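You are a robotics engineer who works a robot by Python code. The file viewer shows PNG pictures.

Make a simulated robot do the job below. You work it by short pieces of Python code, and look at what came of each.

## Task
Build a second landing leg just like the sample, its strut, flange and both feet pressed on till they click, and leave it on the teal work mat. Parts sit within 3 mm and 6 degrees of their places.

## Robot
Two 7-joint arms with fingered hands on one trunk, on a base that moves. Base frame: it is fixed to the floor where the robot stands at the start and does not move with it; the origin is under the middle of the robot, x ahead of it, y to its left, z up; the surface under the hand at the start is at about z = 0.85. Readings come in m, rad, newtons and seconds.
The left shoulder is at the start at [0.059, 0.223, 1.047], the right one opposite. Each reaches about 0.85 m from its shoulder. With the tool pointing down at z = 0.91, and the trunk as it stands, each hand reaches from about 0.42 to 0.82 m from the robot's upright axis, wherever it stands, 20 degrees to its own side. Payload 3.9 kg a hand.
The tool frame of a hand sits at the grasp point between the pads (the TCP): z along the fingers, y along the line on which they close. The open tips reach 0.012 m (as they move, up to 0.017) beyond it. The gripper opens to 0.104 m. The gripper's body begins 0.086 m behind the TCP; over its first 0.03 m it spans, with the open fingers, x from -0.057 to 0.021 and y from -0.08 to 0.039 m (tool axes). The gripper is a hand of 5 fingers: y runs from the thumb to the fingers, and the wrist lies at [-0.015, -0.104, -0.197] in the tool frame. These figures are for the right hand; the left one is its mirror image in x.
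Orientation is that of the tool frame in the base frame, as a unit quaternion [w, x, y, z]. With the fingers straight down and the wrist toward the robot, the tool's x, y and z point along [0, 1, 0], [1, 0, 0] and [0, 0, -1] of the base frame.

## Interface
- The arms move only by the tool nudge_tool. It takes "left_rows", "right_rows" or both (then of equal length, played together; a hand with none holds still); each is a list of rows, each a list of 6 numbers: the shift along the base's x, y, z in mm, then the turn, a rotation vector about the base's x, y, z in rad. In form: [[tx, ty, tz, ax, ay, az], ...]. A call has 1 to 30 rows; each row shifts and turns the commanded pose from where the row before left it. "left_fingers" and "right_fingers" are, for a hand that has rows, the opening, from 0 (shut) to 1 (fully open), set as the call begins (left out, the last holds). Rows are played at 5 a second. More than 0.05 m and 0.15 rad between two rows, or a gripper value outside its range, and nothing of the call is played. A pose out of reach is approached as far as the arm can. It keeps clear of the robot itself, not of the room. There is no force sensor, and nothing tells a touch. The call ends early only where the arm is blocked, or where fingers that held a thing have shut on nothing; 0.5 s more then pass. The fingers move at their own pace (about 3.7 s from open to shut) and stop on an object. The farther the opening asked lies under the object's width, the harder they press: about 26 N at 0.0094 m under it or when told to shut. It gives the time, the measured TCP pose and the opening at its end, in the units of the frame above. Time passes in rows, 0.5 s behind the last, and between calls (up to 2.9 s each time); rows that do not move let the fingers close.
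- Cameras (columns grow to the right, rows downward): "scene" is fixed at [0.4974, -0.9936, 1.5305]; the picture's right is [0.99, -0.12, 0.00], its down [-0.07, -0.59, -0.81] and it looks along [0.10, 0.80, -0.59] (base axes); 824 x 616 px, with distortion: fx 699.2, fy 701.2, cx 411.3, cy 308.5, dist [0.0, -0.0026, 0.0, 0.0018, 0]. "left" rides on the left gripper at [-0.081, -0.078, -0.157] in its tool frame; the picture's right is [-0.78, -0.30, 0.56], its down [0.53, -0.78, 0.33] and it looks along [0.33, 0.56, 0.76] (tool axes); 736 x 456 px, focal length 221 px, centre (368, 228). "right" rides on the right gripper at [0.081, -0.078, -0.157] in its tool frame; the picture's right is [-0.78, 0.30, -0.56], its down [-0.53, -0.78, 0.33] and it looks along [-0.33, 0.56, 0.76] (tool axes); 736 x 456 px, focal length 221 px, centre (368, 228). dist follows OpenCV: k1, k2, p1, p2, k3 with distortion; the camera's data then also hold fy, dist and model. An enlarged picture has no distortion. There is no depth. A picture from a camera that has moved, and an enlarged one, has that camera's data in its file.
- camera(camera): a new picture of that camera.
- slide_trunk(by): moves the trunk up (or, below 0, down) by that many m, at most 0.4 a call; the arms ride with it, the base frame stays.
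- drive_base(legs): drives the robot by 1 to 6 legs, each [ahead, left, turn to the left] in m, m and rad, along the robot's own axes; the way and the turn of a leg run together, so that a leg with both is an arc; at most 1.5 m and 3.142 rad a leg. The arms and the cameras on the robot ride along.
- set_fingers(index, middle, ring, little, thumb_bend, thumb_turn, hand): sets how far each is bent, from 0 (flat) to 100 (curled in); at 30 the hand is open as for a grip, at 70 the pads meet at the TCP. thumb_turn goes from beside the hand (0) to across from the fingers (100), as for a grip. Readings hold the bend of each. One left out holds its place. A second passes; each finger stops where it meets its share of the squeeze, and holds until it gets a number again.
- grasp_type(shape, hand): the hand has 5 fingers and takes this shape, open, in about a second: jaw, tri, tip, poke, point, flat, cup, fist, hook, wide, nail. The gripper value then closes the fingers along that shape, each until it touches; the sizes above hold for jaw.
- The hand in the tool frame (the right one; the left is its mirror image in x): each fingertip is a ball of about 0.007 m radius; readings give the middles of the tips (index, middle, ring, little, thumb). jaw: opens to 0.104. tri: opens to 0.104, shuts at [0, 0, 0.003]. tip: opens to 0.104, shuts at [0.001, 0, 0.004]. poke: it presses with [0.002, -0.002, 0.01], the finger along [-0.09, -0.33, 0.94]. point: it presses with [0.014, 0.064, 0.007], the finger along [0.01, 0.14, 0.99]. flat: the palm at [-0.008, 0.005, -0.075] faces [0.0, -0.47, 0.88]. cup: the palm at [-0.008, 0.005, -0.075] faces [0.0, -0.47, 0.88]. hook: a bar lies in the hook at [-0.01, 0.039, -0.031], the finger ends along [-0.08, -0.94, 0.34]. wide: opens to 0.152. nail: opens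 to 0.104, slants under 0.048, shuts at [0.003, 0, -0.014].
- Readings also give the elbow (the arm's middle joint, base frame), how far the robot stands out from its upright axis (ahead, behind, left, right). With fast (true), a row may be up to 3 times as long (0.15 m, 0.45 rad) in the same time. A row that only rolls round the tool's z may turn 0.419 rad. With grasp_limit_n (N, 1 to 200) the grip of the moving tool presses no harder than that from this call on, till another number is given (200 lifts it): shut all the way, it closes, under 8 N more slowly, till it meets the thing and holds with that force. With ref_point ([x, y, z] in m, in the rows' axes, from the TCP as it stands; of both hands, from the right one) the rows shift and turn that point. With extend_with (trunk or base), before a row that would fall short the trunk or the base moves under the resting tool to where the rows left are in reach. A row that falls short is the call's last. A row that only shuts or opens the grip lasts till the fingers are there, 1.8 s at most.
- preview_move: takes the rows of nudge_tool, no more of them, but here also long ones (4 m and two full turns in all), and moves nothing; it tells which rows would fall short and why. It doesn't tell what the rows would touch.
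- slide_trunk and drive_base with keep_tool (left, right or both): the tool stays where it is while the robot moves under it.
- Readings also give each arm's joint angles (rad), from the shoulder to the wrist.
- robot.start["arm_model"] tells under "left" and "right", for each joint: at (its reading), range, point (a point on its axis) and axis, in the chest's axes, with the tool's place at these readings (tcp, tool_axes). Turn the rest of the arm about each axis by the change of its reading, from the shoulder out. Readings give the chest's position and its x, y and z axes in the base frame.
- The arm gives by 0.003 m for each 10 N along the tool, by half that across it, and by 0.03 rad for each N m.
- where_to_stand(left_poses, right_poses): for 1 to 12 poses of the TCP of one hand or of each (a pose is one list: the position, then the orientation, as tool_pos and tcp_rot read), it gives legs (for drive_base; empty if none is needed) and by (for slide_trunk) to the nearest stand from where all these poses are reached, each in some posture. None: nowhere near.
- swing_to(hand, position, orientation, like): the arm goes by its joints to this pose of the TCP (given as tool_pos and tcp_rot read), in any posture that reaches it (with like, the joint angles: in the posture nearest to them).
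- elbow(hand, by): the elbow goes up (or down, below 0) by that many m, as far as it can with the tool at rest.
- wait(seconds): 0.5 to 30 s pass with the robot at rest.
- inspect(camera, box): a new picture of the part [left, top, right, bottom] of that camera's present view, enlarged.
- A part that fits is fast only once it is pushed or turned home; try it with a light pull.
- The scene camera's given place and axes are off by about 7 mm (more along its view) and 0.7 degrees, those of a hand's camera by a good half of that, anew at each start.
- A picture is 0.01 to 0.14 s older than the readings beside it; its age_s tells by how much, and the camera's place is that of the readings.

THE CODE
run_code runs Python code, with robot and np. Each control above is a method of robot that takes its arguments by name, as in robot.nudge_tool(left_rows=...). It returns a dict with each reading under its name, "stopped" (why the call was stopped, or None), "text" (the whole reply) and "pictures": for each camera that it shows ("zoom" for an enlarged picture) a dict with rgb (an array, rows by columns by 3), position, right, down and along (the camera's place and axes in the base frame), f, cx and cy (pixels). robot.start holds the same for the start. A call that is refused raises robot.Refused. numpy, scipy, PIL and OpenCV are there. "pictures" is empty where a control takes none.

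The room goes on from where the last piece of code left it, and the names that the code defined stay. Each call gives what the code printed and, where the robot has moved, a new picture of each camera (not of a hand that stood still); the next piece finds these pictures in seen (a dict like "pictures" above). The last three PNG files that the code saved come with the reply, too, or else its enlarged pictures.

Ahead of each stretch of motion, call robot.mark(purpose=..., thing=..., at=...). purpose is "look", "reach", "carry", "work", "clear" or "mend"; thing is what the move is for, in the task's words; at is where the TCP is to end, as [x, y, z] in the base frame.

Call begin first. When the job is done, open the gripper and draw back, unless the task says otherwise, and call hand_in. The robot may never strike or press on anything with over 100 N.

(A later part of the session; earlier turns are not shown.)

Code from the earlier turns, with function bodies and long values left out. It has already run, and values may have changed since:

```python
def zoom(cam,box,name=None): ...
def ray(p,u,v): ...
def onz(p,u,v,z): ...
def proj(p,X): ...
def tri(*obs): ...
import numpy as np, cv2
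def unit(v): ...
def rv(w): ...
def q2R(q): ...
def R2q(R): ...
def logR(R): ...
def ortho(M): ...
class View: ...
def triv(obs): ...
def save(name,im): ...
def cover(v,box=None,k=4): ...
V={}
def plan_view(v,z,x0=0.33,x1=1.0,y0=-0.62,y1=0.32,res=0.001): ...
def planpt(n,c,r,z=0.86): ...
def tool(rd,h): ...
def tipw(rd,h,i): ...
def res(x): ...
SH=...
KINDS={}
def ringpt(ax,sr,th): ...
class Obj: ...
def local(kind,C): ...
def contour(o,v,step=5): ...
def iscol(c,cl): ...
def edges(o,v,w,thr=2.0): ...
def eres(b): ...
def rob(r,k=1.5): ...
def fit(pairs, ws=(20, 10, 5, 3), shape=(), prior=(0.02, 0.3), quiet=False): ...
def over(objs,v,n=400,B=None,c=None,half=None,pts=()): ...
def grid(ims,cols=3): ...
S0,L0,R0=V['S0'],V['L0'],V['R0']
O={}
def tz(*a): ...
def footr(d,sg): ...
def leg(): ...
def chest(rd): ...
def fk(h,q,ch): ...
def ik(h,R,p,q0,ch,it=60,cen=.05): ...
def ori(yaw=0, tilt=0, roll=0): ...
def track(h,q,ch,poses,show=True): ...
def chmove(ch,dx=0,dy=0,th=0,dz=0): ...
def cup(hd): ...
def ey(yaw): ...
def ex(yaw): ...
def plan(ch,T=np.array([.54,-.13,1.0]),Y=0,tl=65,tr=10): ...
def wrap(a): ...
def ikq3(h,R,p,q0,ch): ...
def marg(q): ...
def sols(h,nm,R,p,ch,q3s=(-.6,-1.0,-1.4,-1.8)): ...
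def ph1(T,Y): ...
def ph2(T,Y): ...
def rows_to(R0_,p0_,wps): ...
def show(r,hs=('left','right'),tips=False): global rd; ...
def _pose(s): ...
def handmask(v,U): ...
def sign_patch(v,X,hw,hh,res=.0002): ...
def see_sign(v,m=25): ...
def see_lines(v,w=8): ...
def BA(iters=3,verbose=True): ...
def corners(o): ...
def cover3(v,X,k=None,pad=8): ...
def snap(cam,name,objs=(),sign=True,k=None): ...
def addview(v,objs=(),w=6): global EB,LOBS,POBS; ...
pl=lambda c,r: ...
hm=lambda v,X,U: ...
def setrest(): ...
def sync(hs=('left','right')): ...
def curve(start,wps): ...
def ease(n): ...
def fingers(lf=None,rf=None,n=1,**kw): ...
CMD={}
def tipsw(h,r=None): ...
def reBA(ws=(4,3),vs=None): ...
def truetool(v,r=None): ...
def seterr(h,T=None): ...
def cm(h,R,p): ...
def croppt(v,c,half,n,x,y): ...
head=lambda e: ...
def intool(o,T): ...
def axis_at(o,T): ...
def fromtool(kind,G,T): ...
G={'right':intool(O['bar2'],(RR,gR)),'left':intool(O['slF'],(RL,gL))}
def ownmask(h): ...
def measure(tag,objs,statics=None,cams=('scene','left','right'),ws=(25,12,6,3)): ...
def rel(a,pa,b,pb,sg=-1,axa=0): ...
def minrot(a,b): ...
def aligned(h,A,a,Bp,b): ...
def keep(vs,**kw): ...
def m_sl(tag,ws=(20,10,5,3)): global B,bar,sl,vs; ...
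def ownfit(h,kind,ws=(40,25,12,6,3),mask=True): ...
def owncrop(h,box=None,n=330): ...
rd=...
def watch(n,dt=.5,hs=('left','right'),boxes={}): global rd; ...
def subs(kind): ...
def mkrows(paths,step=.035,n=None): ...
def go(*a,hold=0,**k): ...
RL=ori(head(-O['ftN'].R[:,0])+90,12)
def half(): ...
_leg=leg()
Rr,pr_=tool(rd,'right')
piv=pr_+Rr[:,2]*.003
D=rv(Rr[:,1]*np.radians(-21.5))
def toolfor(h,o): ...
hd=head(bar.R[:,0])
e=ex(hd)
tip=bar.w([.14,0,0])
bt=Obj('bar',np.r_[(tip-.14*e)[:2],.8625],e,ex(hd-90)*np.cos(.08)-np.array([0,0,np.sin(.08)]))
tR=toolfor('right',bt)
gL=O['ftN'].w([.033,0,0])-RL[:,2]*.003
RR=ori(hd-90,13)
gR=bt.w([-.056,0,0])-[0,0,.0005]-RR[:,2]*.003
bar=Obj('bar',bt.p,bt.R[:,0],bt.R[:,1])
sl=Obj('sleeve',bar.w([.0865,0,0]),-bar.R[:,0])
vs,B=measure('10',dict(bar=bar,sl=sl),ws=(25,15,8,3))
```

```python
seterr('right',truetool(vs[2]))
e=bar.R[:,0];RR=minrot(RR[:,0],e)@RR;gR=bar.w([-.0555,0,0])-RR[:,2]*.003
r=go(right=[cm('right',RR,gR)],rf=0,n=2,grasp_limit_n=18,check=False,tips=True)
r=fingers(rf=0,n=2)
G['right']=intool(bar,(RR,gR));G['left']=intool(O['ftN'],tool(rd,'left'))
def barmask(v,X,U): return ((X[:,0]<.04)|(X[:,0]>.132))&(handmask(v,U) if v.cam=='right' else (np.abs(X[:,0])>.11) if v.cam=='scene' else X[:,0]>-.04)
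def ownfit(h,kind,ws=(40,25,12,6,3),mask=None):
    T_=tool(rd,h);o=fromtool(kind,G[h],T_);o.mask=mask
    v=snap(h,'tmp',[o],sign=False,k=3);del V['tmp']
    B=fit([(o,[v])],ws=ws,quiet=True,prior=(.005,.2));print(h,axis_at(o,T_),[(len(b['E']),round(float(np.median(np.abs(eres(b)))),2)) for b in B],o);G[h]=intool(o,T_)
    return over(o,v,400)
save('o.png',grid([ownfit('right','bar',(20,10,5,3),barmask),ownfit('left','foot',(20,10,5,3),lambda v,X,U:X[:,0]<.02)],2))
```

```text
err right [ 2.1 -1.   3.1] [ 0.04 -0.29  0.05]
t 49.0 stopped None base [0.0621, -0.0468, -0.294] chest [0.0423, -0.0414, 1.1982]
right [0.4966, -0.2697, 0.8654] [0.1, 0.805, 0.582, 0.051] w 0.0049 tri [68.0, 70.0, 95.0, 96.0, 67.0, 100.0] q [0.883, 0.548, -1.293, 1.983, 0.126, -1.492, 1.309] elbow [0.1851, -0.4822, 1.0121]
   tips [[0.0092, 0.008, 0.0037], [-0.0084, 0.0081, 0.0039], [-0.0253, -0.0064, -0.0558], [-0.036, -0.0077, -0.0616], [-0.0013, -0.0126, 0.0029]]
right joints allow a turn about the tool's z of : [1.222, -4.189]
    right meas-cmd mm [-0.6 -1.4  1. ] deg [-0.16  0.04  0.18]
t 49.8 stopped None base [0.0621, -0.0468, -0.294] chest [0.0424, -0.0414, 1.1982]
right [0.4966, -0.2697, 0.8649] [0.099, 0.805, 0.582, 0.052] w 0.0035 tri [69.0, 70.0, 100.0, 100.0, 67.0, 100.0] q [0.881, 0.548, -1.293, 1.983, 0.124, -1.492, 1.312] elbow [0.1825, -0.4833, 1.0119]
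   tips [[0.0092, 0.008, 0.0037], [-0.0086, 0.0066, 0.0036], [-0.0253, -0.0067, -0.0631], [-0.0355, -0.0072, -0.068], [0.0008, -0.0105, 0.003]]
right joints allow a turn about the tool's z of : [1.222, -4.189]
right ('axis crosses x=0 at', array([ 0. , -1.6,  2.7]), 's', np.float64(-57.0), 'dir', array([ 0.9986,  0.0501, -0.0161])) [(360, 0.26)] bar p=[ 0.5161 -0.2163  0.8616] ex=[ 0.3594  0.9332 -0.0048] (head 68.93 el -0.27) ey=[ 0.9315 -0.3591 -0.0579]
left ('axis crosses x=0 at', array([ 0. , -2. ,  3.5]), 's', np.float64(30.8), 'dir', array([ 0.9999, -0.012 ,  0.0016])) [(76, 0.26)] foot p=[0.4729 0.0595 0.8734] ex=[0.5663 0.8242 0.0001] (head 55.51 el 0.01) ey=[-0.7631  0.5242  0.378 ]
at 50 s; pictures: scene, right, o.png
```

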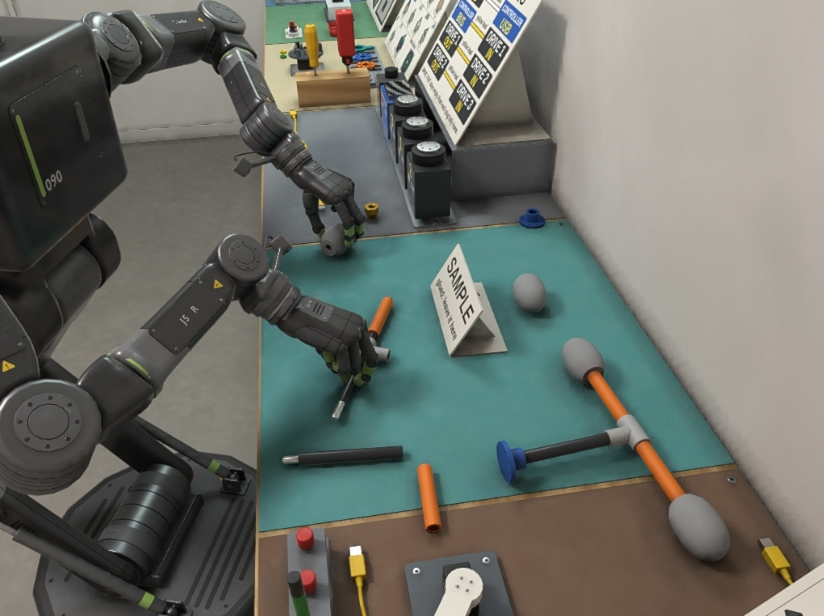

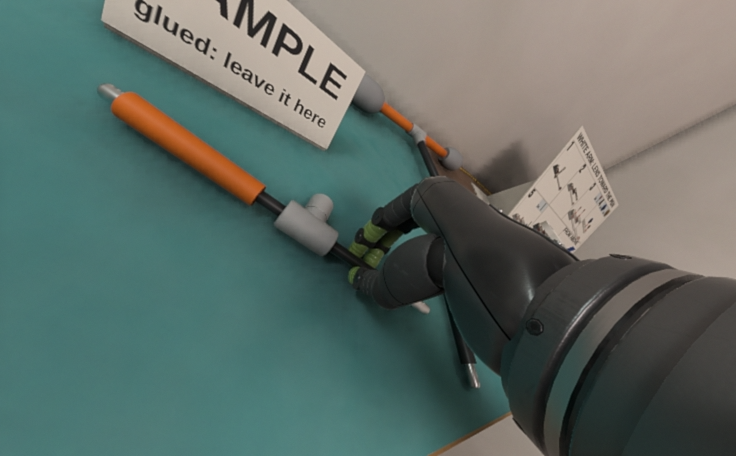

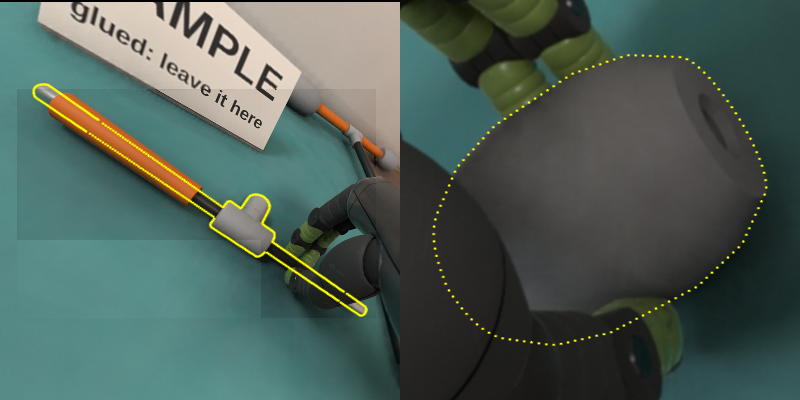

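```python
def barpose(p,hd,alpha,slope=0):
    e=ex(hd)*np.cos(np.radians(slope))+np.array([0,0,np.sin(np.radians(slope))])
    return Obj('bar',p,e,ex(hd-90)*np.cos(np.radians(alpha))-np.array([0,0,np.sin(np.radians(alpha))]))
seterr('right');seterr('left')
bt=barpose([.5245,-.2195,.8765],72,29,.7);tR=toolfor('right',bt)
RL=ori(-18,20);e=bt.R[:,0];RL=minrot(RL@G['left'][0][:,0],e)@RL;pL=bt.w([.150,0,0])-RL@G['left'][1]
Rl,pl0=CMD['left']
robot.mark(purpose='carry',thing='near foot to the left end of the crossbar',at=pL.tolist())
r=go(left=[(Rl,pl0+[.003,-.003,.012]),(ori(-24,18),pL+e*.04+[-.02,0,.012]),cm('left',RL,pL)],right=[cm('right',*tR)],step=.025,tips=True)
def ftmask(h): return lambda v,X,U:(X[:,0]<.02) if v.cam==h else np.ones(len(X),bool)
def m_ft(tag,ws=(25,12,6,3)):
    global bar,ft,sl,vs,B
    bar=fromtool('bar',G['right'],tool(rd,'right'));bar.mask=barmask;ft=fromtool('foot',G['left'],tool(rd,'left'));ft.mask=ftmask('left')
    sl=Obj('sleeve',bar.w([SLS,0,0]),-bar.R[:,0])
    vs,B=measure(tag,dict(bar=bar,ft=ft,sl=sl),ws=ws)
    rel(bar,[SH['Lb'],0,0],ft,[0,0,0],1);rel(bar,[0,0,0],sl,[0,0,0])
    print(axis_at(bar,truetool(vs[2])),axis_at(ft,truetool(vs[1])));keep(vs,left=ft,right=bar)
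    save('o.png',grid([over([bar,ft,sl],v,450,c=bar.w([.14,0,0]),half=.055) for v in vs]))
SLS=.085;m_ft('11')
```

```text
err right [-0.6 -1.4  0.5] [0.   0.02 0.2 ]
err left [-1.5 -0.6  0.4] [ 0.12 -0.01  0.13]
t 52.7 stopped None base [0.0621, -0.0468, -0.294] chest [0.0441, -0.0429, 1.1974]
left [0.5821, -0.0461, 0.8828] [0.138, 0.8, 0.574, 0.106] w 0.0413 tri [55.0, 55.0, 100.0, 100.0, 55.0, 100.0] q [0.812, 0.792, -1.21, 2.077, 0.061, -1.246, 1.276] elbow [0.3794, 0.3197, 1.03]
   tips [[-0.0092, 0.0262, 0.0038], [0.0086, 0.0262, 0.004], [0.0254, -0.0052, -0.0652], [0.0374, -0.0057, -0.0704], [-0.0002, -0.0309, 0.003]]
right [0.5105, -0.2722, 0.8782] [-0.093, 0.789, 0.605, -0.064] w 0.003 tri [69.0, 70.0, 100.0, 100.0, 67.0, 100.0] q [1.035, 0.478, -1.143, 1.709, 0.738, -1.536, 1.018] elbow [0.2239, -0.4726, 1.0454]
   tips [[0.0092, 0.008, 0.0037], [-0.0086, 0.0066, 0.0036], [-0.0262, -0.0047, -0.0658], [-0.0366, -0.0049, -0.0699], [-0.001, -0.0121, 0.0026]]
left joints allow a turn about the tool's z of : [1.222, -1.047]
right joints allow a turn about the tool's z of : [2.094, -2.443]
    left meas-cmd mm [-0.4  1.1  0.5] deg [-0.26  0.07  0.18]
    right meas-cmd mm [0.9 0.7 0.7] deg [0.23 0.02 0.08]
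left d [ 0.1 -0.5 -0.6  0.7 -0.1 -0.4] sign 6
right d [-0.2  0.5 -0.9 -0.  -0.8 -0. ] sign 2
bar p=[ 0.5237 -0.2194  0.8744] ex=[ 0.2833  0.9588 -0.0202] (head 73.54 el -1.16) ey=[ 0.8587 -0.263  -0.4399] [('scene', 57, 0.52), ('left', 332, 0.55), ('right', 368, 0.38)]
foot p=[ 0.5714 -0.077   0.879 ] ex=[ 0.3077  0.9514 -0.007 ] (head 72.08 el -0.40) ey=[-0.9511  0.3078  0.0254] [('scene', 94, 0.23), ('left', 92, 0.39), ('right', 77, 1.09)]
sleeve p=[ 0.5478 -0.1379  0.8723] ex=[-0.2829 -0.9589  0.0192] (head -106.44 el 1.10) ey=[ 0.9549 -0.2798  0.0991] [('scene', 48, 0.18), ('left', 259, 0.51), ('right', 250, 0.2)]
offset in first frame mm [ 9.86  1.53 -9.17] axis [ 0.9996  0.0171 -0.023 ] angle 1.64
offset in first frame mm [84.93  0.18  0.4 ] axis [ 1.     -0.0008 -0.0007] angle 0.06
('axis crosses x=0 at', array([ 0. , -0.6,  3.4]), 's', np.float64(-54.2), 'dir', array([0.9992, 0.0303, 0.0262])) ('axis crosses x=0 at', array([ 0. , -2.1,  4.1]), 's', np.float64(32.1), 'dir', array([ 0.9998, -0.0168,  0.0129]))
at 53 s; pictures: scene, right, left, o.png
```

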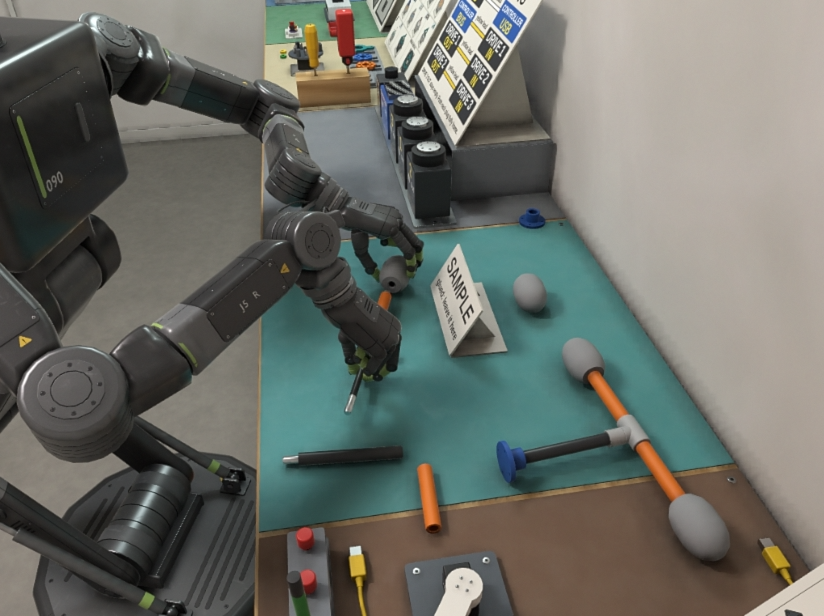

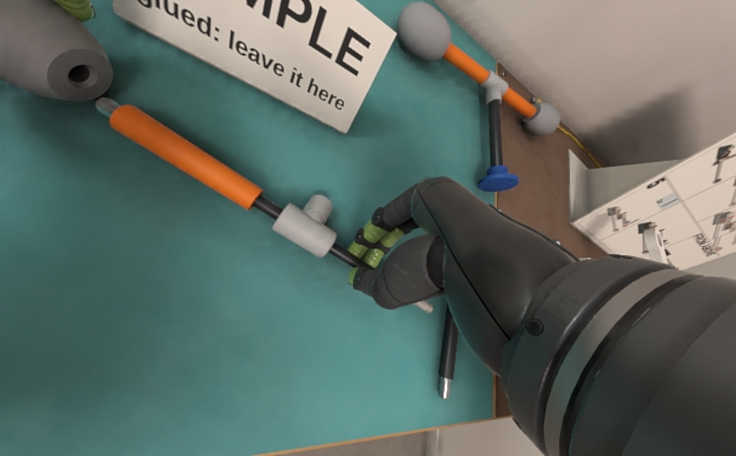

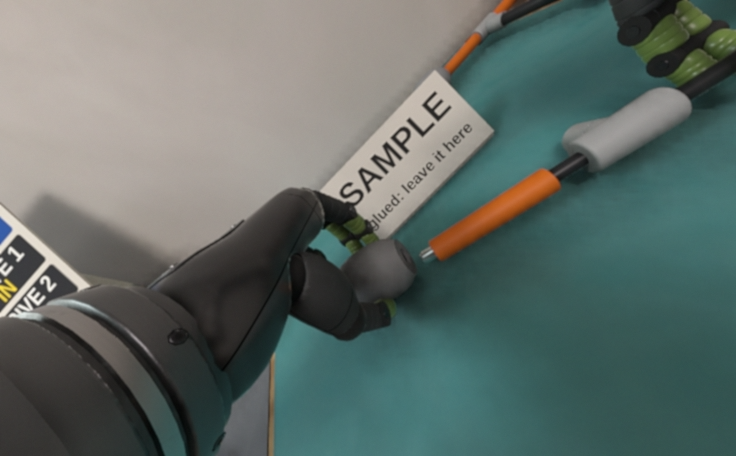

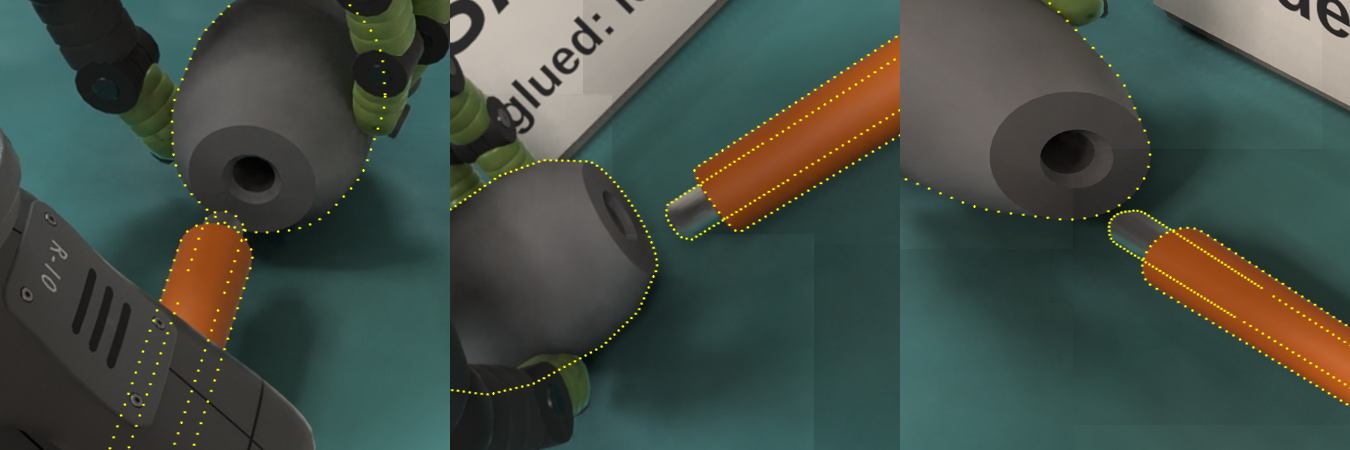

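```python
def moved(o,D,c,t=0):
    return Obj(o.kind,c+D@(o.p-c)+t,D@o.R[:,0],D@o.R[:,1])
def movedcmd(h,D,c,t=0):
    R,p=CMD[h];return D@R,c+D@(p-c)+t
ax=unit(np.cross(bar.R[:,0],[0,0,1]));D=rv(ax*np.radians(2.3));bt=moved(bar,D,bar.p);print(bt,bt.w([.14,0,0]))
tL=aligned('left',ft.p,ft.R[:,0],bt.w([.143,0,0]),bt.R[:,0])
r=go(left=[tL],right=[movedcmd('right',D,bar.p)],n=3)
m_ft('12',ws=(15,8,3))
```

```text
bar p=[ 0.5237 -0.2194  0.8744] ex=[0.2833 0.9588 0.02  ] (head 73.54 el 1.14) ey=[ 0.8637 -0.2461 -0.4399] [ 0.5634 -0.0851  0.8772]
t 53.7 stopped None base [0.0621, -0.0468, -0.294] chest [0.044, -0.0431, 1.1974]
left [0.574, -0.0526, 0.8811] [0.127, 0.796, 0.581, 0.117] w 0.0413 tri [55.0, 55.0, 100.0, 100.0, 55.0, 100.0] q [0.81, 0.75, -1.22, 2.084, 0.033, -1.328, 1.272] elbow [0.3821, 0.3033, 1.0248]
right [0.511, -0.2733, 0.8747] [-0.103, 0.787, 0.606, -0.049] w 0.003 tri [69.0, 70.0, 100.0, 100.0, 67.0, 100.0] q [1.018, 0.496, -1.126, 1.714, 0.749, -1.501, 1.014] elbow [0.2173, -0.4755, 1.0421]
left joints allow a turn about the tool's z of : [4.538, -1.571]
right joints allow a turn about the tool's z of : [2.269, -2.443]
    left meas-cmd mm [-0.5 -0.3 -0.4] deg [-0.15  0.31 -0.07]
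    right meas-cmd mm [ 1.4 -0.3 -0.6] deg [-0.01  0.01  0.08]
left d [-1.   0.1 -0.  -0.1 -1.1 -0.3] sign 5
right d [-0.2  0.8  0.1 -0.4  0.1 -1.2] sign 2
bar p=[ 0.5232 -0.2198  0.8741] ex=[0.278  0.9603 0.0237] (head 73.86 el 1.36) ey=[ 0.8666 -0.24   -0.4375] [('scene', 55, 0.48), ('left', 331, 0.56), ('right', 368, 0.32)]
foot p=[ 0.5644 -0.0828  0.8771] ex=[0.2891 0.957  0.0229] (head 73.19 el 1.31) ey=[-0.8868  0.2768 -0.3701] [('scene', 78, 0.2), ('left', 81, 0.31), ('right', 80, 0.4)]
sleeve p=[ 0.5468 -0.1382  0.8756] ex=[-0.2778 -0.9603 -0.025 ] (head -106.13 el -1.43) ey=[ 0.9412 -0.2773  0.1931] [('scene', 61, 0.18), ('left', 260, 0.63), ('right', 249, 0.27)]
offset in first frame mm [ 2.94  1.55 -0.35] axis [ 0.9999  0.0108 -0.0044] angle 0.67
offset in first frame mm [84.9   0.27  0.49] axis [ 1.     -0.0007 -0.0011] angle 0.07
('axis crosses x=0 at', array([ 0. , -2. ,  2.1]), 's', np.float64(-55.1), 'dir', array([0.9996, 0.0235, 0.0186])) ('axis crosses x=0 at', array([ 0. , -1.8,  3.6]), 's', np.float64(32.8), 'dir', array([ 0.9998, -0.0138,  0.0122]))
at 54 s; pictures: scene, left, o.png
```

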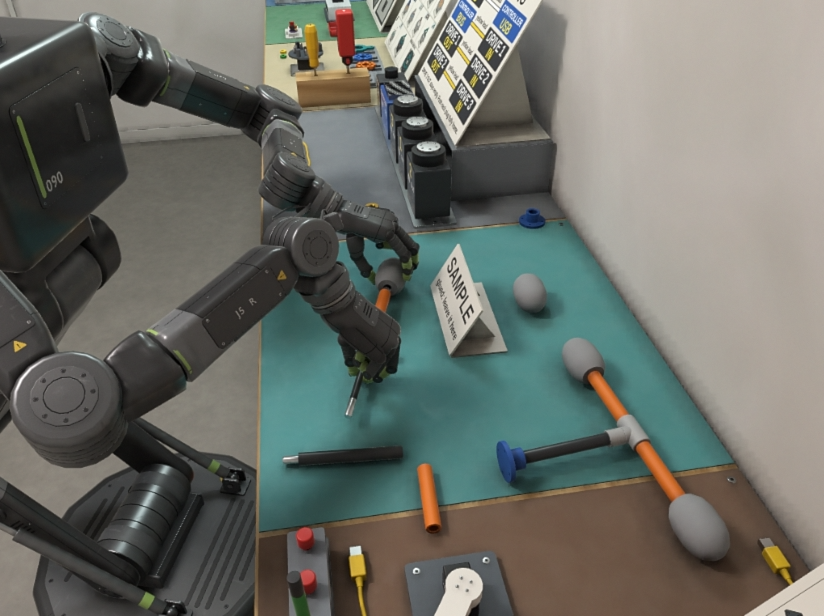

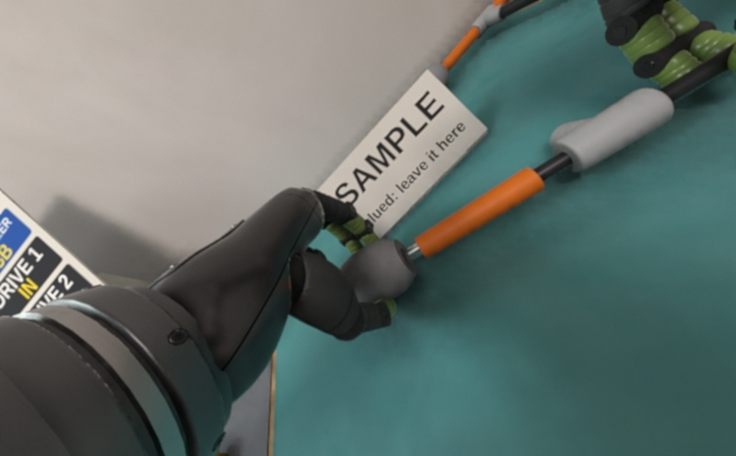

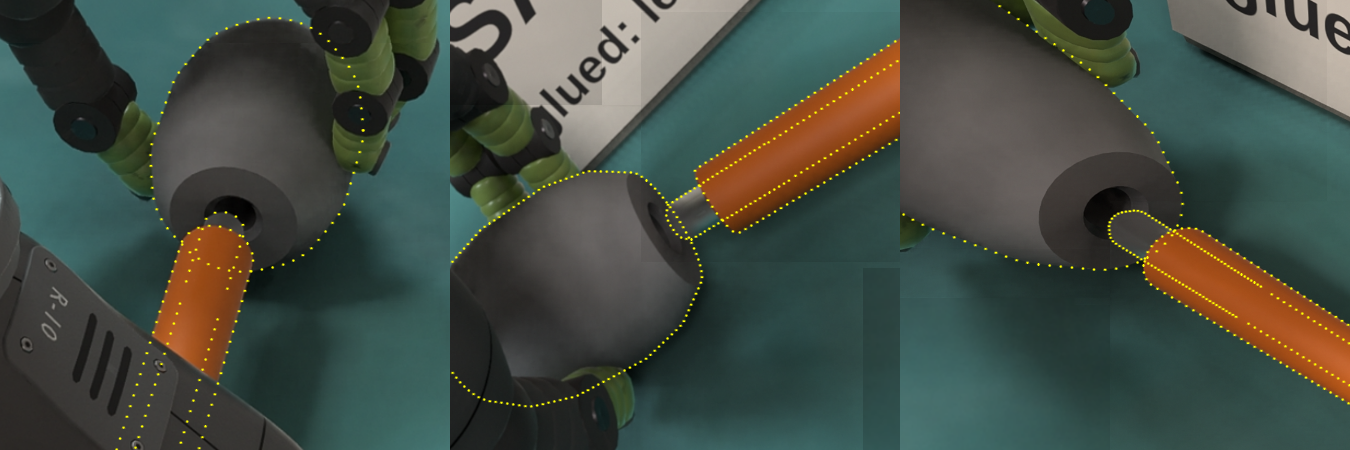

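```python
e=bar.R[:,0]
w1=aligned('left',ft.p,ft.R[:,0],bar.w([.1412,0,0]),e);w2=(w1[0],w1[1]-e*.0272)
robot.mark(purpose='work',thing='press the first foot onto the crossbar',at=(w2[1]-e*.008).tolist())
r=go(left=[w1,w2],n=8,tips=True);print(rd['right_fingertips'])
def barmask(v,X,U): return (X[:,0]<.02)&(handmask(v,U) if v.cam=='right' else (X[:,0]<-.11) if v.cam=='scene' else X[:,0]>-.04)
SLS=.071;m_ft('13',ws=(20,10,5,3))
```

```text
t 55.6 stopped None base [0.0621, -0.0468, -0.294] chest [0.044, -0.0432, 1.1974]
left [0.5637, -0.0799, 0.8815] [0.125, 0.793, 0.584, 0.117] w 0.0413 tri [55.0, 55.0, 100.0, 100.0, 55.0, 100.0] q [0.81, 0.654, -1.23, 2.065, 0.002, -1.405, 1.271] elbow [0.388, 0.2775, 1.0103]
   tips [[-0.0092, 0.0262, 0.0038], [0.0086, 0.0262, 0.004], [0.0254, -0.0052, -0.0652], [0.0374, -0.0057, -0.0704], [-0.0002, -0.0309, 0.003]]
left joints allow a turn about the tool's z of : [4.538, -1.396]
    left meas-cmd mm [-0.9 -0.3  0.3] deg [-0.1   0.47 -0.23]
[[0.0092, 0.008, 0.0037], [-0.0086, 0.0066, 0.0036], [-0.0262, -0.0047, -0.0658], [-0.0366, -0.0049, -0.0699], [-0.001, -0.0121, 0.0026]]
left d [-0.6  0.4  0.5 -0.6 -1.   0.2] sign 4
right d [ 0.   0.7 -0.1 -0.7 -0.  -0.5] sign 2
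bar p=[ 0.5226 -0.2199  0.8742] ex=[0.2704 0.9624 0.026 ] (head 74.31 el 1.49) ey=[ 0.8684 -0.2321 -0.4382] [('scene', 40, 0.66), ('left', 232, 0.57), ('right', 236, 0.4)]
foot p=[ 0.5536 -0.11    0.8765] ex=[0.2818 0.9591 0.0276] (head 73.63 el 1.58) ey=[-0.8019  0.2512 -0.542 ] [('scene', 80, 0.25), ('left', 57, 0.36), ('right', 159, 0.58)]
sleeve p=[ 0.542  -0.1521  0.8752] ex=[-0.2726 -0.9618 -0.0253] (head -105.83 el -1.45) ey=[ 0.9543 -0.267  -0.1346] [('scene', 46, 0.1), ('left', 260, 0.68), ('right', 249, 0.18)]
offset in first frame mm [-25.89   0.38   0.58] axis [ 0.9999  0.01   -0.0066] angle 0.69
offset in first frame mm [70.44  0.7   0.66] axis [ 1.      0.0025 -0.0004] angle 0.14
('axis crosses x=0 at', array([ 0. , -2. ,  2.4]), 's', np.float64(-55.0), 'dir', array([0.9997, 0.0146, 0.0184])) ('axis crosses x=0 at', array([ 0. , -2.7,  3.3]), 's', np.float64(32.9), 'dir', array([ 0.9999, -0.0116,  0.0095]))
at 56 s; pictures: scene, left, o.png
```

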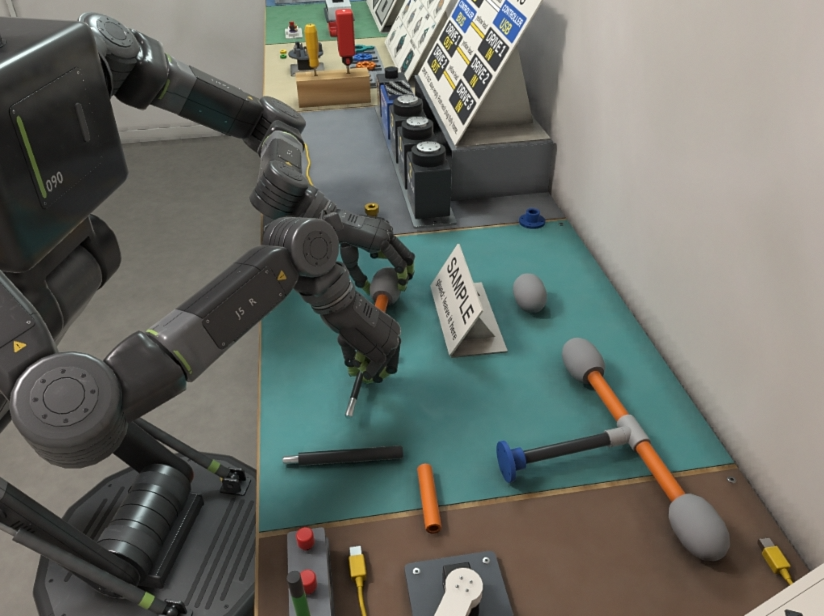

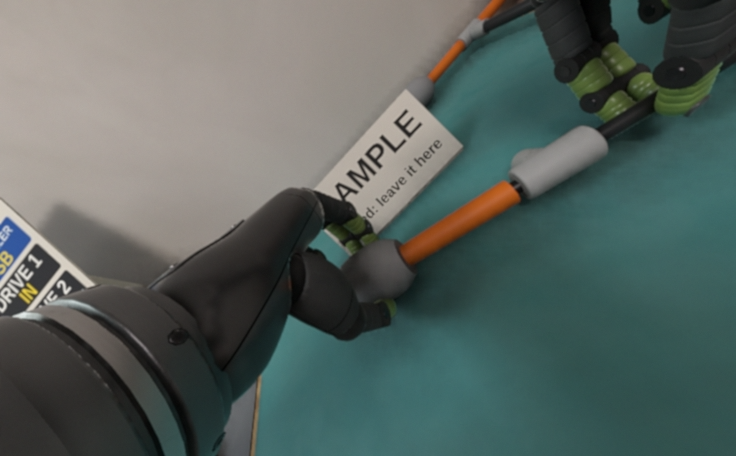

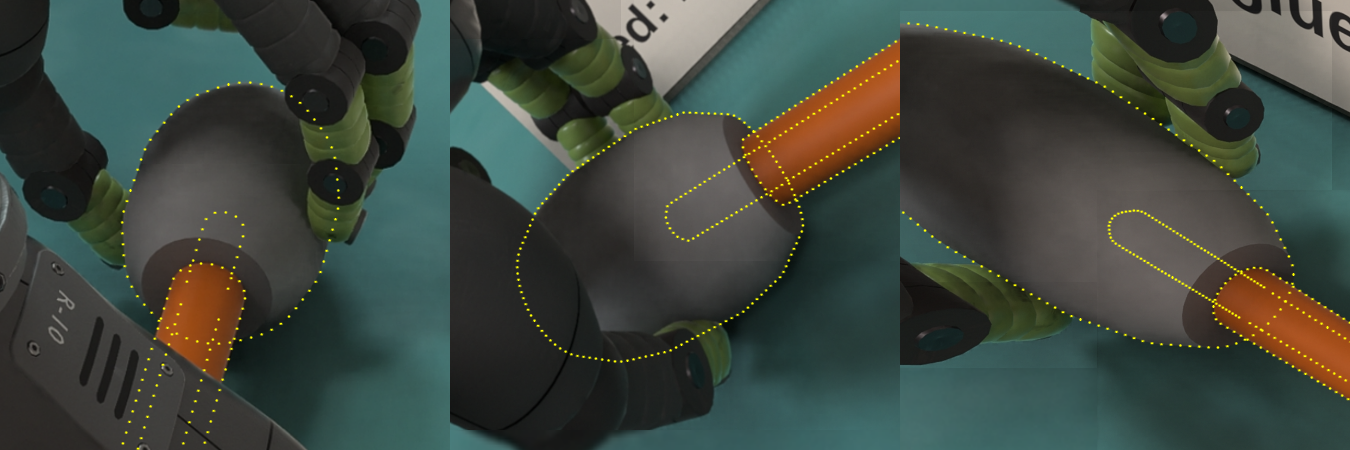

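```python
def push(h,d,n=4,**kw):
    R_,p_=CMD[h];return go(**{h:[(R_,p_+np.array(d))]},n=n,check=False,tips=True,**kw)
e=bar.R[:,0]
r=push('left',-e*.009);print(rd['right_fingertips'],rd['right_tool_pos'])
SLS=.067;m_ft('14',ws=(25,12,5,3))
```

```text
t 56.8 stopped None base [0.0621, -0.0468, -0.294] chest [0.0439, -0.043, 1.1974]
left [0.5634, -0.0855, 0.8816] [0.128, 0.79, 0.587, 0.121] w 0.0409 tri [55.0, 55.0, 100.0, 100.0, 55.0, 100.0] q [0.81, 0.628, -1.236, 2.053, -0.019, -1.424, 1.272] elbow [0.3866, 0.2692, 1.0066]
   tips [[-0.0082, 0.0257, 0.0043], [0.0086, 0.0262, 0.004], [0.0254, -0.0052, -0.0652], [0.0374, -0.0057, -0.0704], [0.0006, -0.0313, 0.0033]]
left joints allow a turn about the tool's z of : [4.538, -1.396]
    left meas-cmd mm [1.2 2.8 0.7] deg [-0.19 -0.09  0.26]
[[0.0092, 0.008, 0.0037], [-0.0086, 0.0066, 0.0036], [-0.0262, -0.0047, -0.0658], [-0.0366, -0.0049, -0.0699], [-0.001, -0.0121, 0.0026]] [0.5103, -0.2739, 0.8757]
left d [-0.7 -0.2  0.2  0.2 -0.8 -0.1] sign 4
right d [ 1.2  0.  -0.5  0.4  0.9  0.7] sign 2
bar p=[ 0.5224 -0.2213  0.8737] ex=[0.2772 0.9606 0.0224] (head 73.91 el 1.29) ey=[ 0.8705 -0.2412 -0.429 ] [('scene', 40, 0.54), ('left', 227, 0.46), ('right', 236, 0.28)]
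foot p=[ 0.553  -0.1154  0.8766] ex=[0.2822 0.9593 0.0087] (head 73.61 el 0.50) ey=[-0.4884  0.1515 -0.8594] [('scene', 80, 0.34), ('left', 53, 0.33), ('right', 166, 0.55)]
sleeve p=[ 0.5411 -0.1573  0.8746] ex=[-0.2776 -0.9603 -0.0255] (head -106.12 el -1.46) ey=[ 0.9564 -0.2788  0.0874] [('scene', 43, 0.11), ('left', 239, 0.44), ('right', 249, 0.16)]
offset in first frame mm [-29.81  -0.17  -0.42] axis [0.9999 0.0106 0.0102] angle 0.84
offset in first frame mm [66.64  0.37  0.4 ] axis [ 1.     -0.0008 -0.003 ] angle 0.18
('axis crosses x=0 at', array([ 0. , -2.3,  4.9]), 's', np.float64(-54.6), 'dir', array([0.9996, 0.0189, 0.021 ])) ('axis crosses x=0 at', array([ 0. , -3.6,  4.3]), 's', np.float64(32.4), 'dir', array([ 0.9995, -0.0103,  0.0309]))
at 57 s; pictures: scene, left, o.png
```

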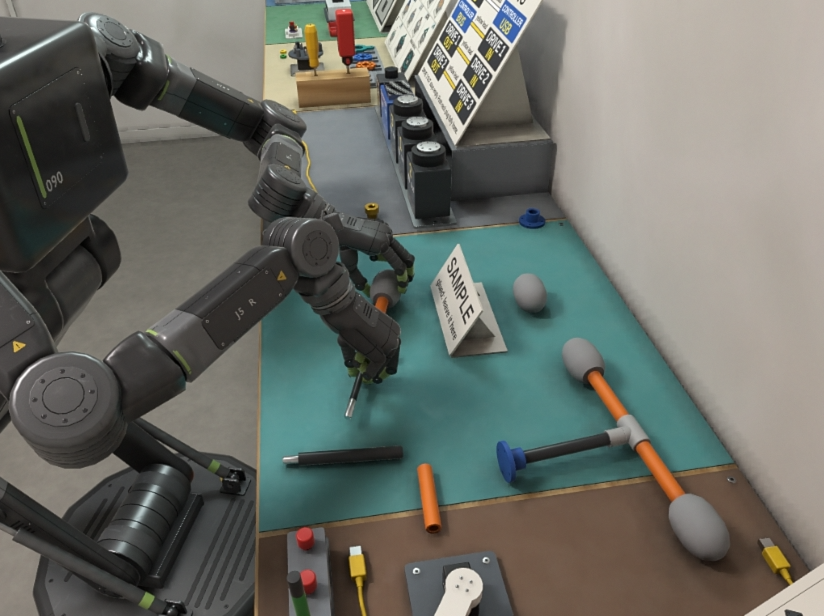

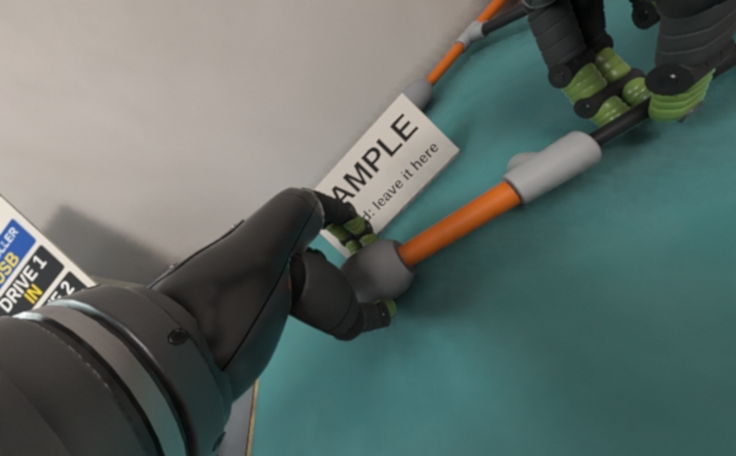

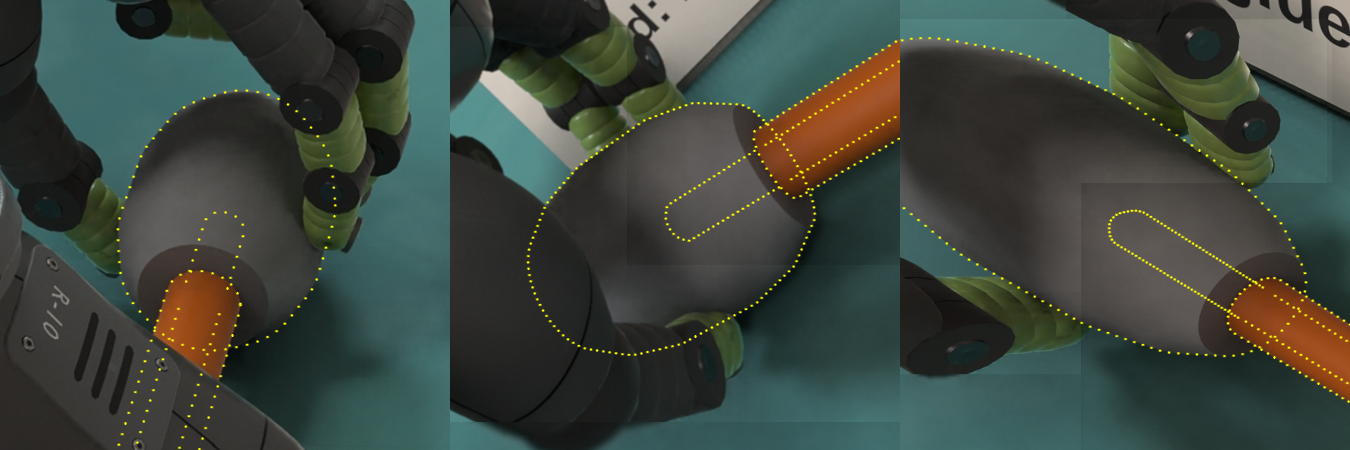

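```python
sm=Obj('leg',O['sample'].p,O['sample'].R[:,0],O['sample'].R[:,1]);sm.mask=hm
cover3(vs[2],corners(sm),6)
SH.update(dsl=.0655,dsl2=.0655)
fit([(sm,[S0,V['R4'],vs[2]])],ws=(6,4,3),shape=['dF','dF2','dFl','dsl','dsl2'])
fit([(sm,[S0])],ws=(4,3),shape=['dF','dF2','dFl','dsl','dsl2'],prior=(.0005,.005))
save('o.png',grid([over([],vs[2],450,c=sm.w([0,0,0]),half=.13),over([],vs[1],450,c=bar.w([.022,0,0]),half=.02),over([],vs[2],450,c=bar.w([.022,0,0]),half=.02)]))
```

```text
leg p=[ 0.8371 -0.4369  0.8742] ex=[-0.1264  0.992  -0.001 ] (head 97.26 el -0.06) ey=[-0.992  -0.1264 -0.0055] [('scene', 976, 0.75), ('right', 358, 0.65), ('right', 686, 0.65)]
{'dF': 109.72, 'dF2': 109.93, 'dFl': 172.47, 'dsl': 65.51, 'dsl2': 65.49}
leg p=[ 0.8374 -0.4364  0.8739] ex=[-0.1251  0.9921 -0.0027] (head 97.18 el -0.15) ey=[-0.9921 -0.1251 -0.0089] [('scene', 980, 0.38)]
{'dF': 110.46, 'dF2': 110.31, 'dFl': 172.29, 'dsl': 65.51, 'dsl2': 65.49}
at 57 s; pictures: o.png
```

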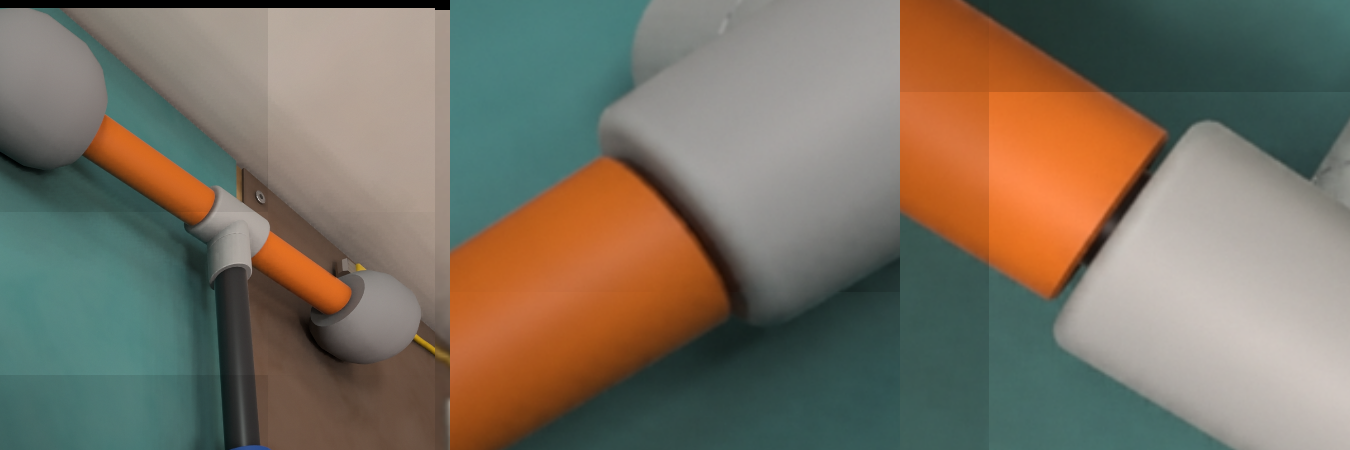

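```python
r=push('left',-e*.003,n=2)
m_ft('15',ws=(15,8,3))
robot.mark(purpose='work',thing='light pull on the first foot',at=(CMD['left'][1]+e*.012).tolist())
r=push('left',e*.012,n=4);print(rd['right_fingertips'],rd['right_tool_pos'])
m_ft('16',ws=(25,12,5,3))
```

```text
t 57.5 stopped None base [0.0621, -0.0468, -0.294] chest [0.044, -0.0432, 1.1974]
left [0.5621, -0.0884, 0.8818] [0.127, 0.789, 0.588, 0.123] w 0.0409 tri [55.0, 55.0, 100.0, 100.0, 55.0, 100.0] q [0.81, 0.62, -1.234, 2.049, -0.021, -1.431, 1.272] elbow [0.3887, 0.2639, 1.0054]
   tips [[-0.0082, 0.0257, 0.0043], [0.0086, 0.0262, 0.004], [0.0254, -0.0052, -0.0652], [0.0374, -0.0057, -0.0704], [0.0006, -0.0313, 0.0033]]
left joints allow a turn about the tool's z of : [4.538, -1.396]
    left meas-cmd mm [0.7 2.7 0.9] deg [ 0.01 -0.21  0.46]
left d [-0.6  1.1 -0.1 -1.3 -0.9 -0.2] sign 4
right d [-0.6  0.7  0.2 -0.8 -0.6 -0.9] sign 2
bar p=[ 0.5222 -0.2231  0.8739] ex=[0.2798 0.9598 0.0239] (head 73.75 el 1.37) ey=[ 0.8681 -0.2423 -0.4332] [('scene', 44, 0.63), ('left', 237, 0.34), ('right', 235, 0.25)]
foot p=[ 0.5531 -0.1173  0.8769] ex=[0.2856 0.9583 0.004 ] (head 73.40 el 0.23) ey=[-0.3429  0.1061 -0.9334] [('scene', 79, 0.32), ('left', 40, 0.29), ('right', 165, 0.58)]
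sleeve p=[ 0.541  -0.1593  0.8749] ex=[-0.2817 -0.9592 -0.0227] (head -106.37 el -1.30) ey=[ 0.9158 -0.2759  0.2919] [('scene', 43, 0.22), ('left', 239, 0.68), ('right', 246, 0.21)]
offset in first frame mm [-29.82  -0.04  -0.32] axis [0.9998 0.014  0.0153] angle 1.19
offset in first frame mm [66.56  0.43  0.46] axis [1.     0.0023 0.0001] angle 0.13
('axis crosses x=0 at', array([ 0. , -1.3,  3.3]), 's', np.float64(-53.0), 'dir', array([0.9997, 0.0194, 0.0176])) ('axis crosses x=0 at', array([ 0. , -1. ,  4.5]), 's', np.float64(31.7), 'dir', array([ 0.9991, -0.0056,  0.0419]))
t 58.8 stopped None base [0.0621, -0.0468, -0.294] chest [0.044, -0.0432, 1.1974]
left [0.5633, -0.08, 0.8811] [0.129, 0.792, 0.584, 0.119] w 0.0407 tri [55.0, 55.0, 100.0, 100.0, 55.0, 100.0] q [0.801, 0.651, -1.225, 2.065, -0.012, -1.405, 1.271] elbow [0.3862, 0.2796, 1.0081]
   tips [[-0.0096, 0.0263, 0.004], [0.0086, 0.0262, 0.004], [0.0254, -0.0052, -0.0652], [0.0374, -0.0057, -0.0704], [-0.0012, -0.0316, 0.0023]]
left joints allow a turn about the tool's z of : [4.538, -1.396]
    left meas-cmd mm [-1.3 -0.4 -0.1] deg [-0.34  0.01 -0.19]
[[0.0098, 0.0075, 0.0042], [-0.0086, 0.0066, 0.0036], [-0.0242, -0.0036, -0.0651], [-0.0366, -0.0049, -0.0699], [-0.0001, -0.0127, 0.0029]] [0.5108, -0.2715, 0.876]
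left d [ 0.3  0.2  0.3 -0.1  0.3  0.4] sign 4
right d [ 0.2  0.  -0.2  0.1 -0.1  0.3] sign 2
bar p=[ 0.5229 -0.2181  0.8744] ex=[0.2743 0.9615 0.018 ] (head 74.08 el 1.03) ey=[ 0.869  -0.2398 -0.4327] [('scene', 42, 0.74), ('left', 228, 0.59), ('right', 239, 0.38)]
foot p=[ 0.5532 -0.112   0.8766] ex=[0.2758 0.9612 0.0081] (head 73.99 el 0.46) ey=[-0.4943  0.149  -0.8564] [('scene', 79, 0.15), ('left', 40, 0.43), ('right', 178, 0.7)]
sleeve p=[ 0.5413 -0.154   0.8751] ex=[-0.275  -0.9613 -0.0181] (head -105.96 el -1.04) ey=[ 0.9164 -0.2678  0.2976] [('scene', 43, 0.12), ('left', 239, 0.29), ('right', 244, 0.14)]
offset in first frame mm [-29.76  -0.    -0.16] axis [0.9999 0.0057 0.0083] angle 0.58
offset in first frame mm [66.67  0.35  0.49] axis [ 1.      0.0006 -0.0004] angle 0.04
('axis crosses x=0 at', array([ 0. , -2.3,  3.4]), 's', np.float64(-54.7), 'dir', array([0.9994, 0.0204, 0.0272])) ('axis crosses x=0 at', array([ 0. , -2.2,  3.2]), 's', np.float64(33.7), 'dir', array([ 0.9995, -0.0236,  0.0232]))
at 59 s; pictures: scene, left, o.png
```

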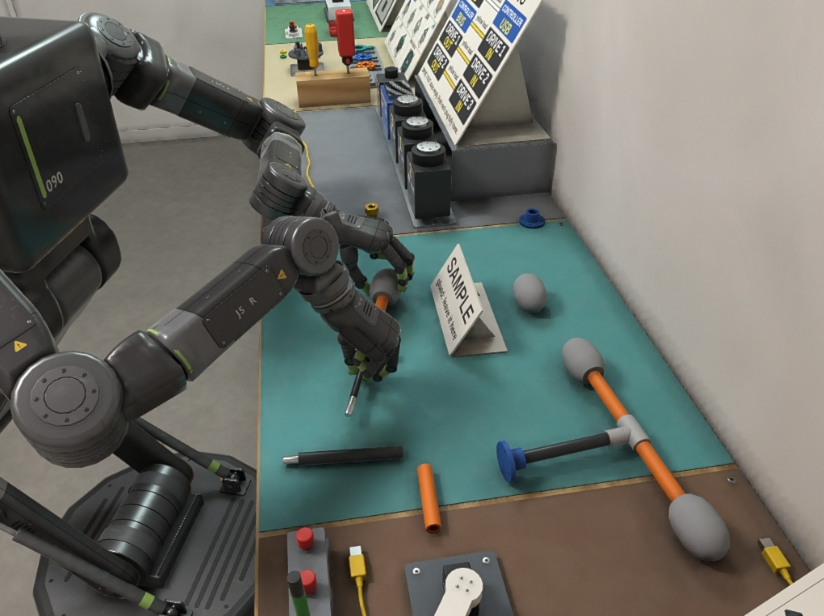

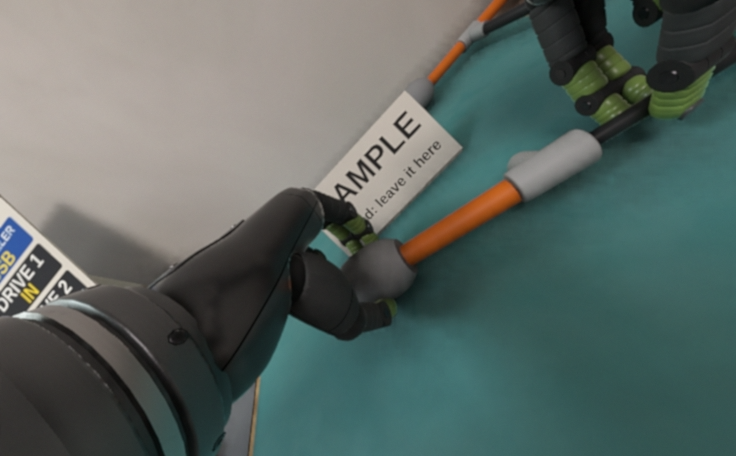

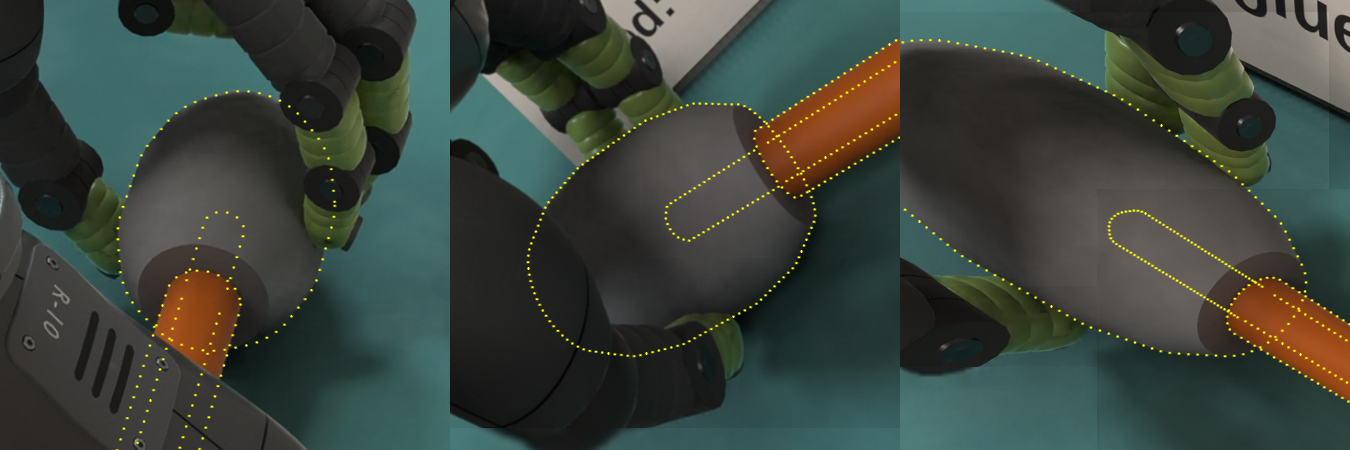

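```python
ch=chest(rd);hd=head(bar.R[:,0])
RL=minrot(ori(hd-90,33)[:,0],bar.R[:,0])@ori(hd-90,33);gL=bar.p-e*.0018-RL[:,2]*.0035
for q3 in(-1.2,-1.3,-1.4,-1.55):
    q,P=ikq3('left',RL,gL,[.6,.4,q3,2,0,0,0],ch)[1];print(q.round(2),P[3],P[4],P[5])
R_,p_=CMD['left']
for q3 in(-1.23,-1.5): print(ikq3('left',R_,p_,[.6,.4,q3,2,0,0,0],ch)[1][1][3])
pl_=[(R_,p_-e*.003-R_[:,1]*.002),(R_,p_-e*.05-R_[:,2]*.005),(RL,gL+RL[:,1]*.008)]
go(left=pl_,dry=True,step=.025);
```

```text
[ 0.6   0.18 -1.2   1.8  -0.55 -1.43  1.23] [0.3318 0.144  0.9272] [0.3412 0.046  0.9353] [ 0.3367 -0.1532  0.9861]
[ 0.69  0.21 -1.3   1.8  -0.49 -1.48  1.32] [0.3551 0.1464 0.9448] [0.3578 0.0477 0.9479] [ 0.3367 -0.1532  0.9861]
[ 0.78  0.23 -1.4   1.8  -0.42 -1.52  1.41] [0.3762 0.1464 0.964 ] [0.3729 0.0477 0.9616] [ 0.3367 -0.1532  0.9861]
[ 0.92  0.24 -1.55  1.8  -0.32 -1.58  1.54] [0.4037 0.1422 0.9953] [0.3925 0.0447 0.984 ] [ 0.3367 -0.1532  0.9861]
[0.3869 0.2774 1.0081]
[0.4178 0.2778 1.0569]
8 rows every row is in reach
left fingertips at the last pose, as now bent (base frame): [[0.547, -0.237, 0.893], [0.552, -0.219, 0.893], [0.495, -0.187, 0.934], [0.495, -0.175, 0.938], [0.502, -0.215, 0.862]]
at 59 s; pictures: scene
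```

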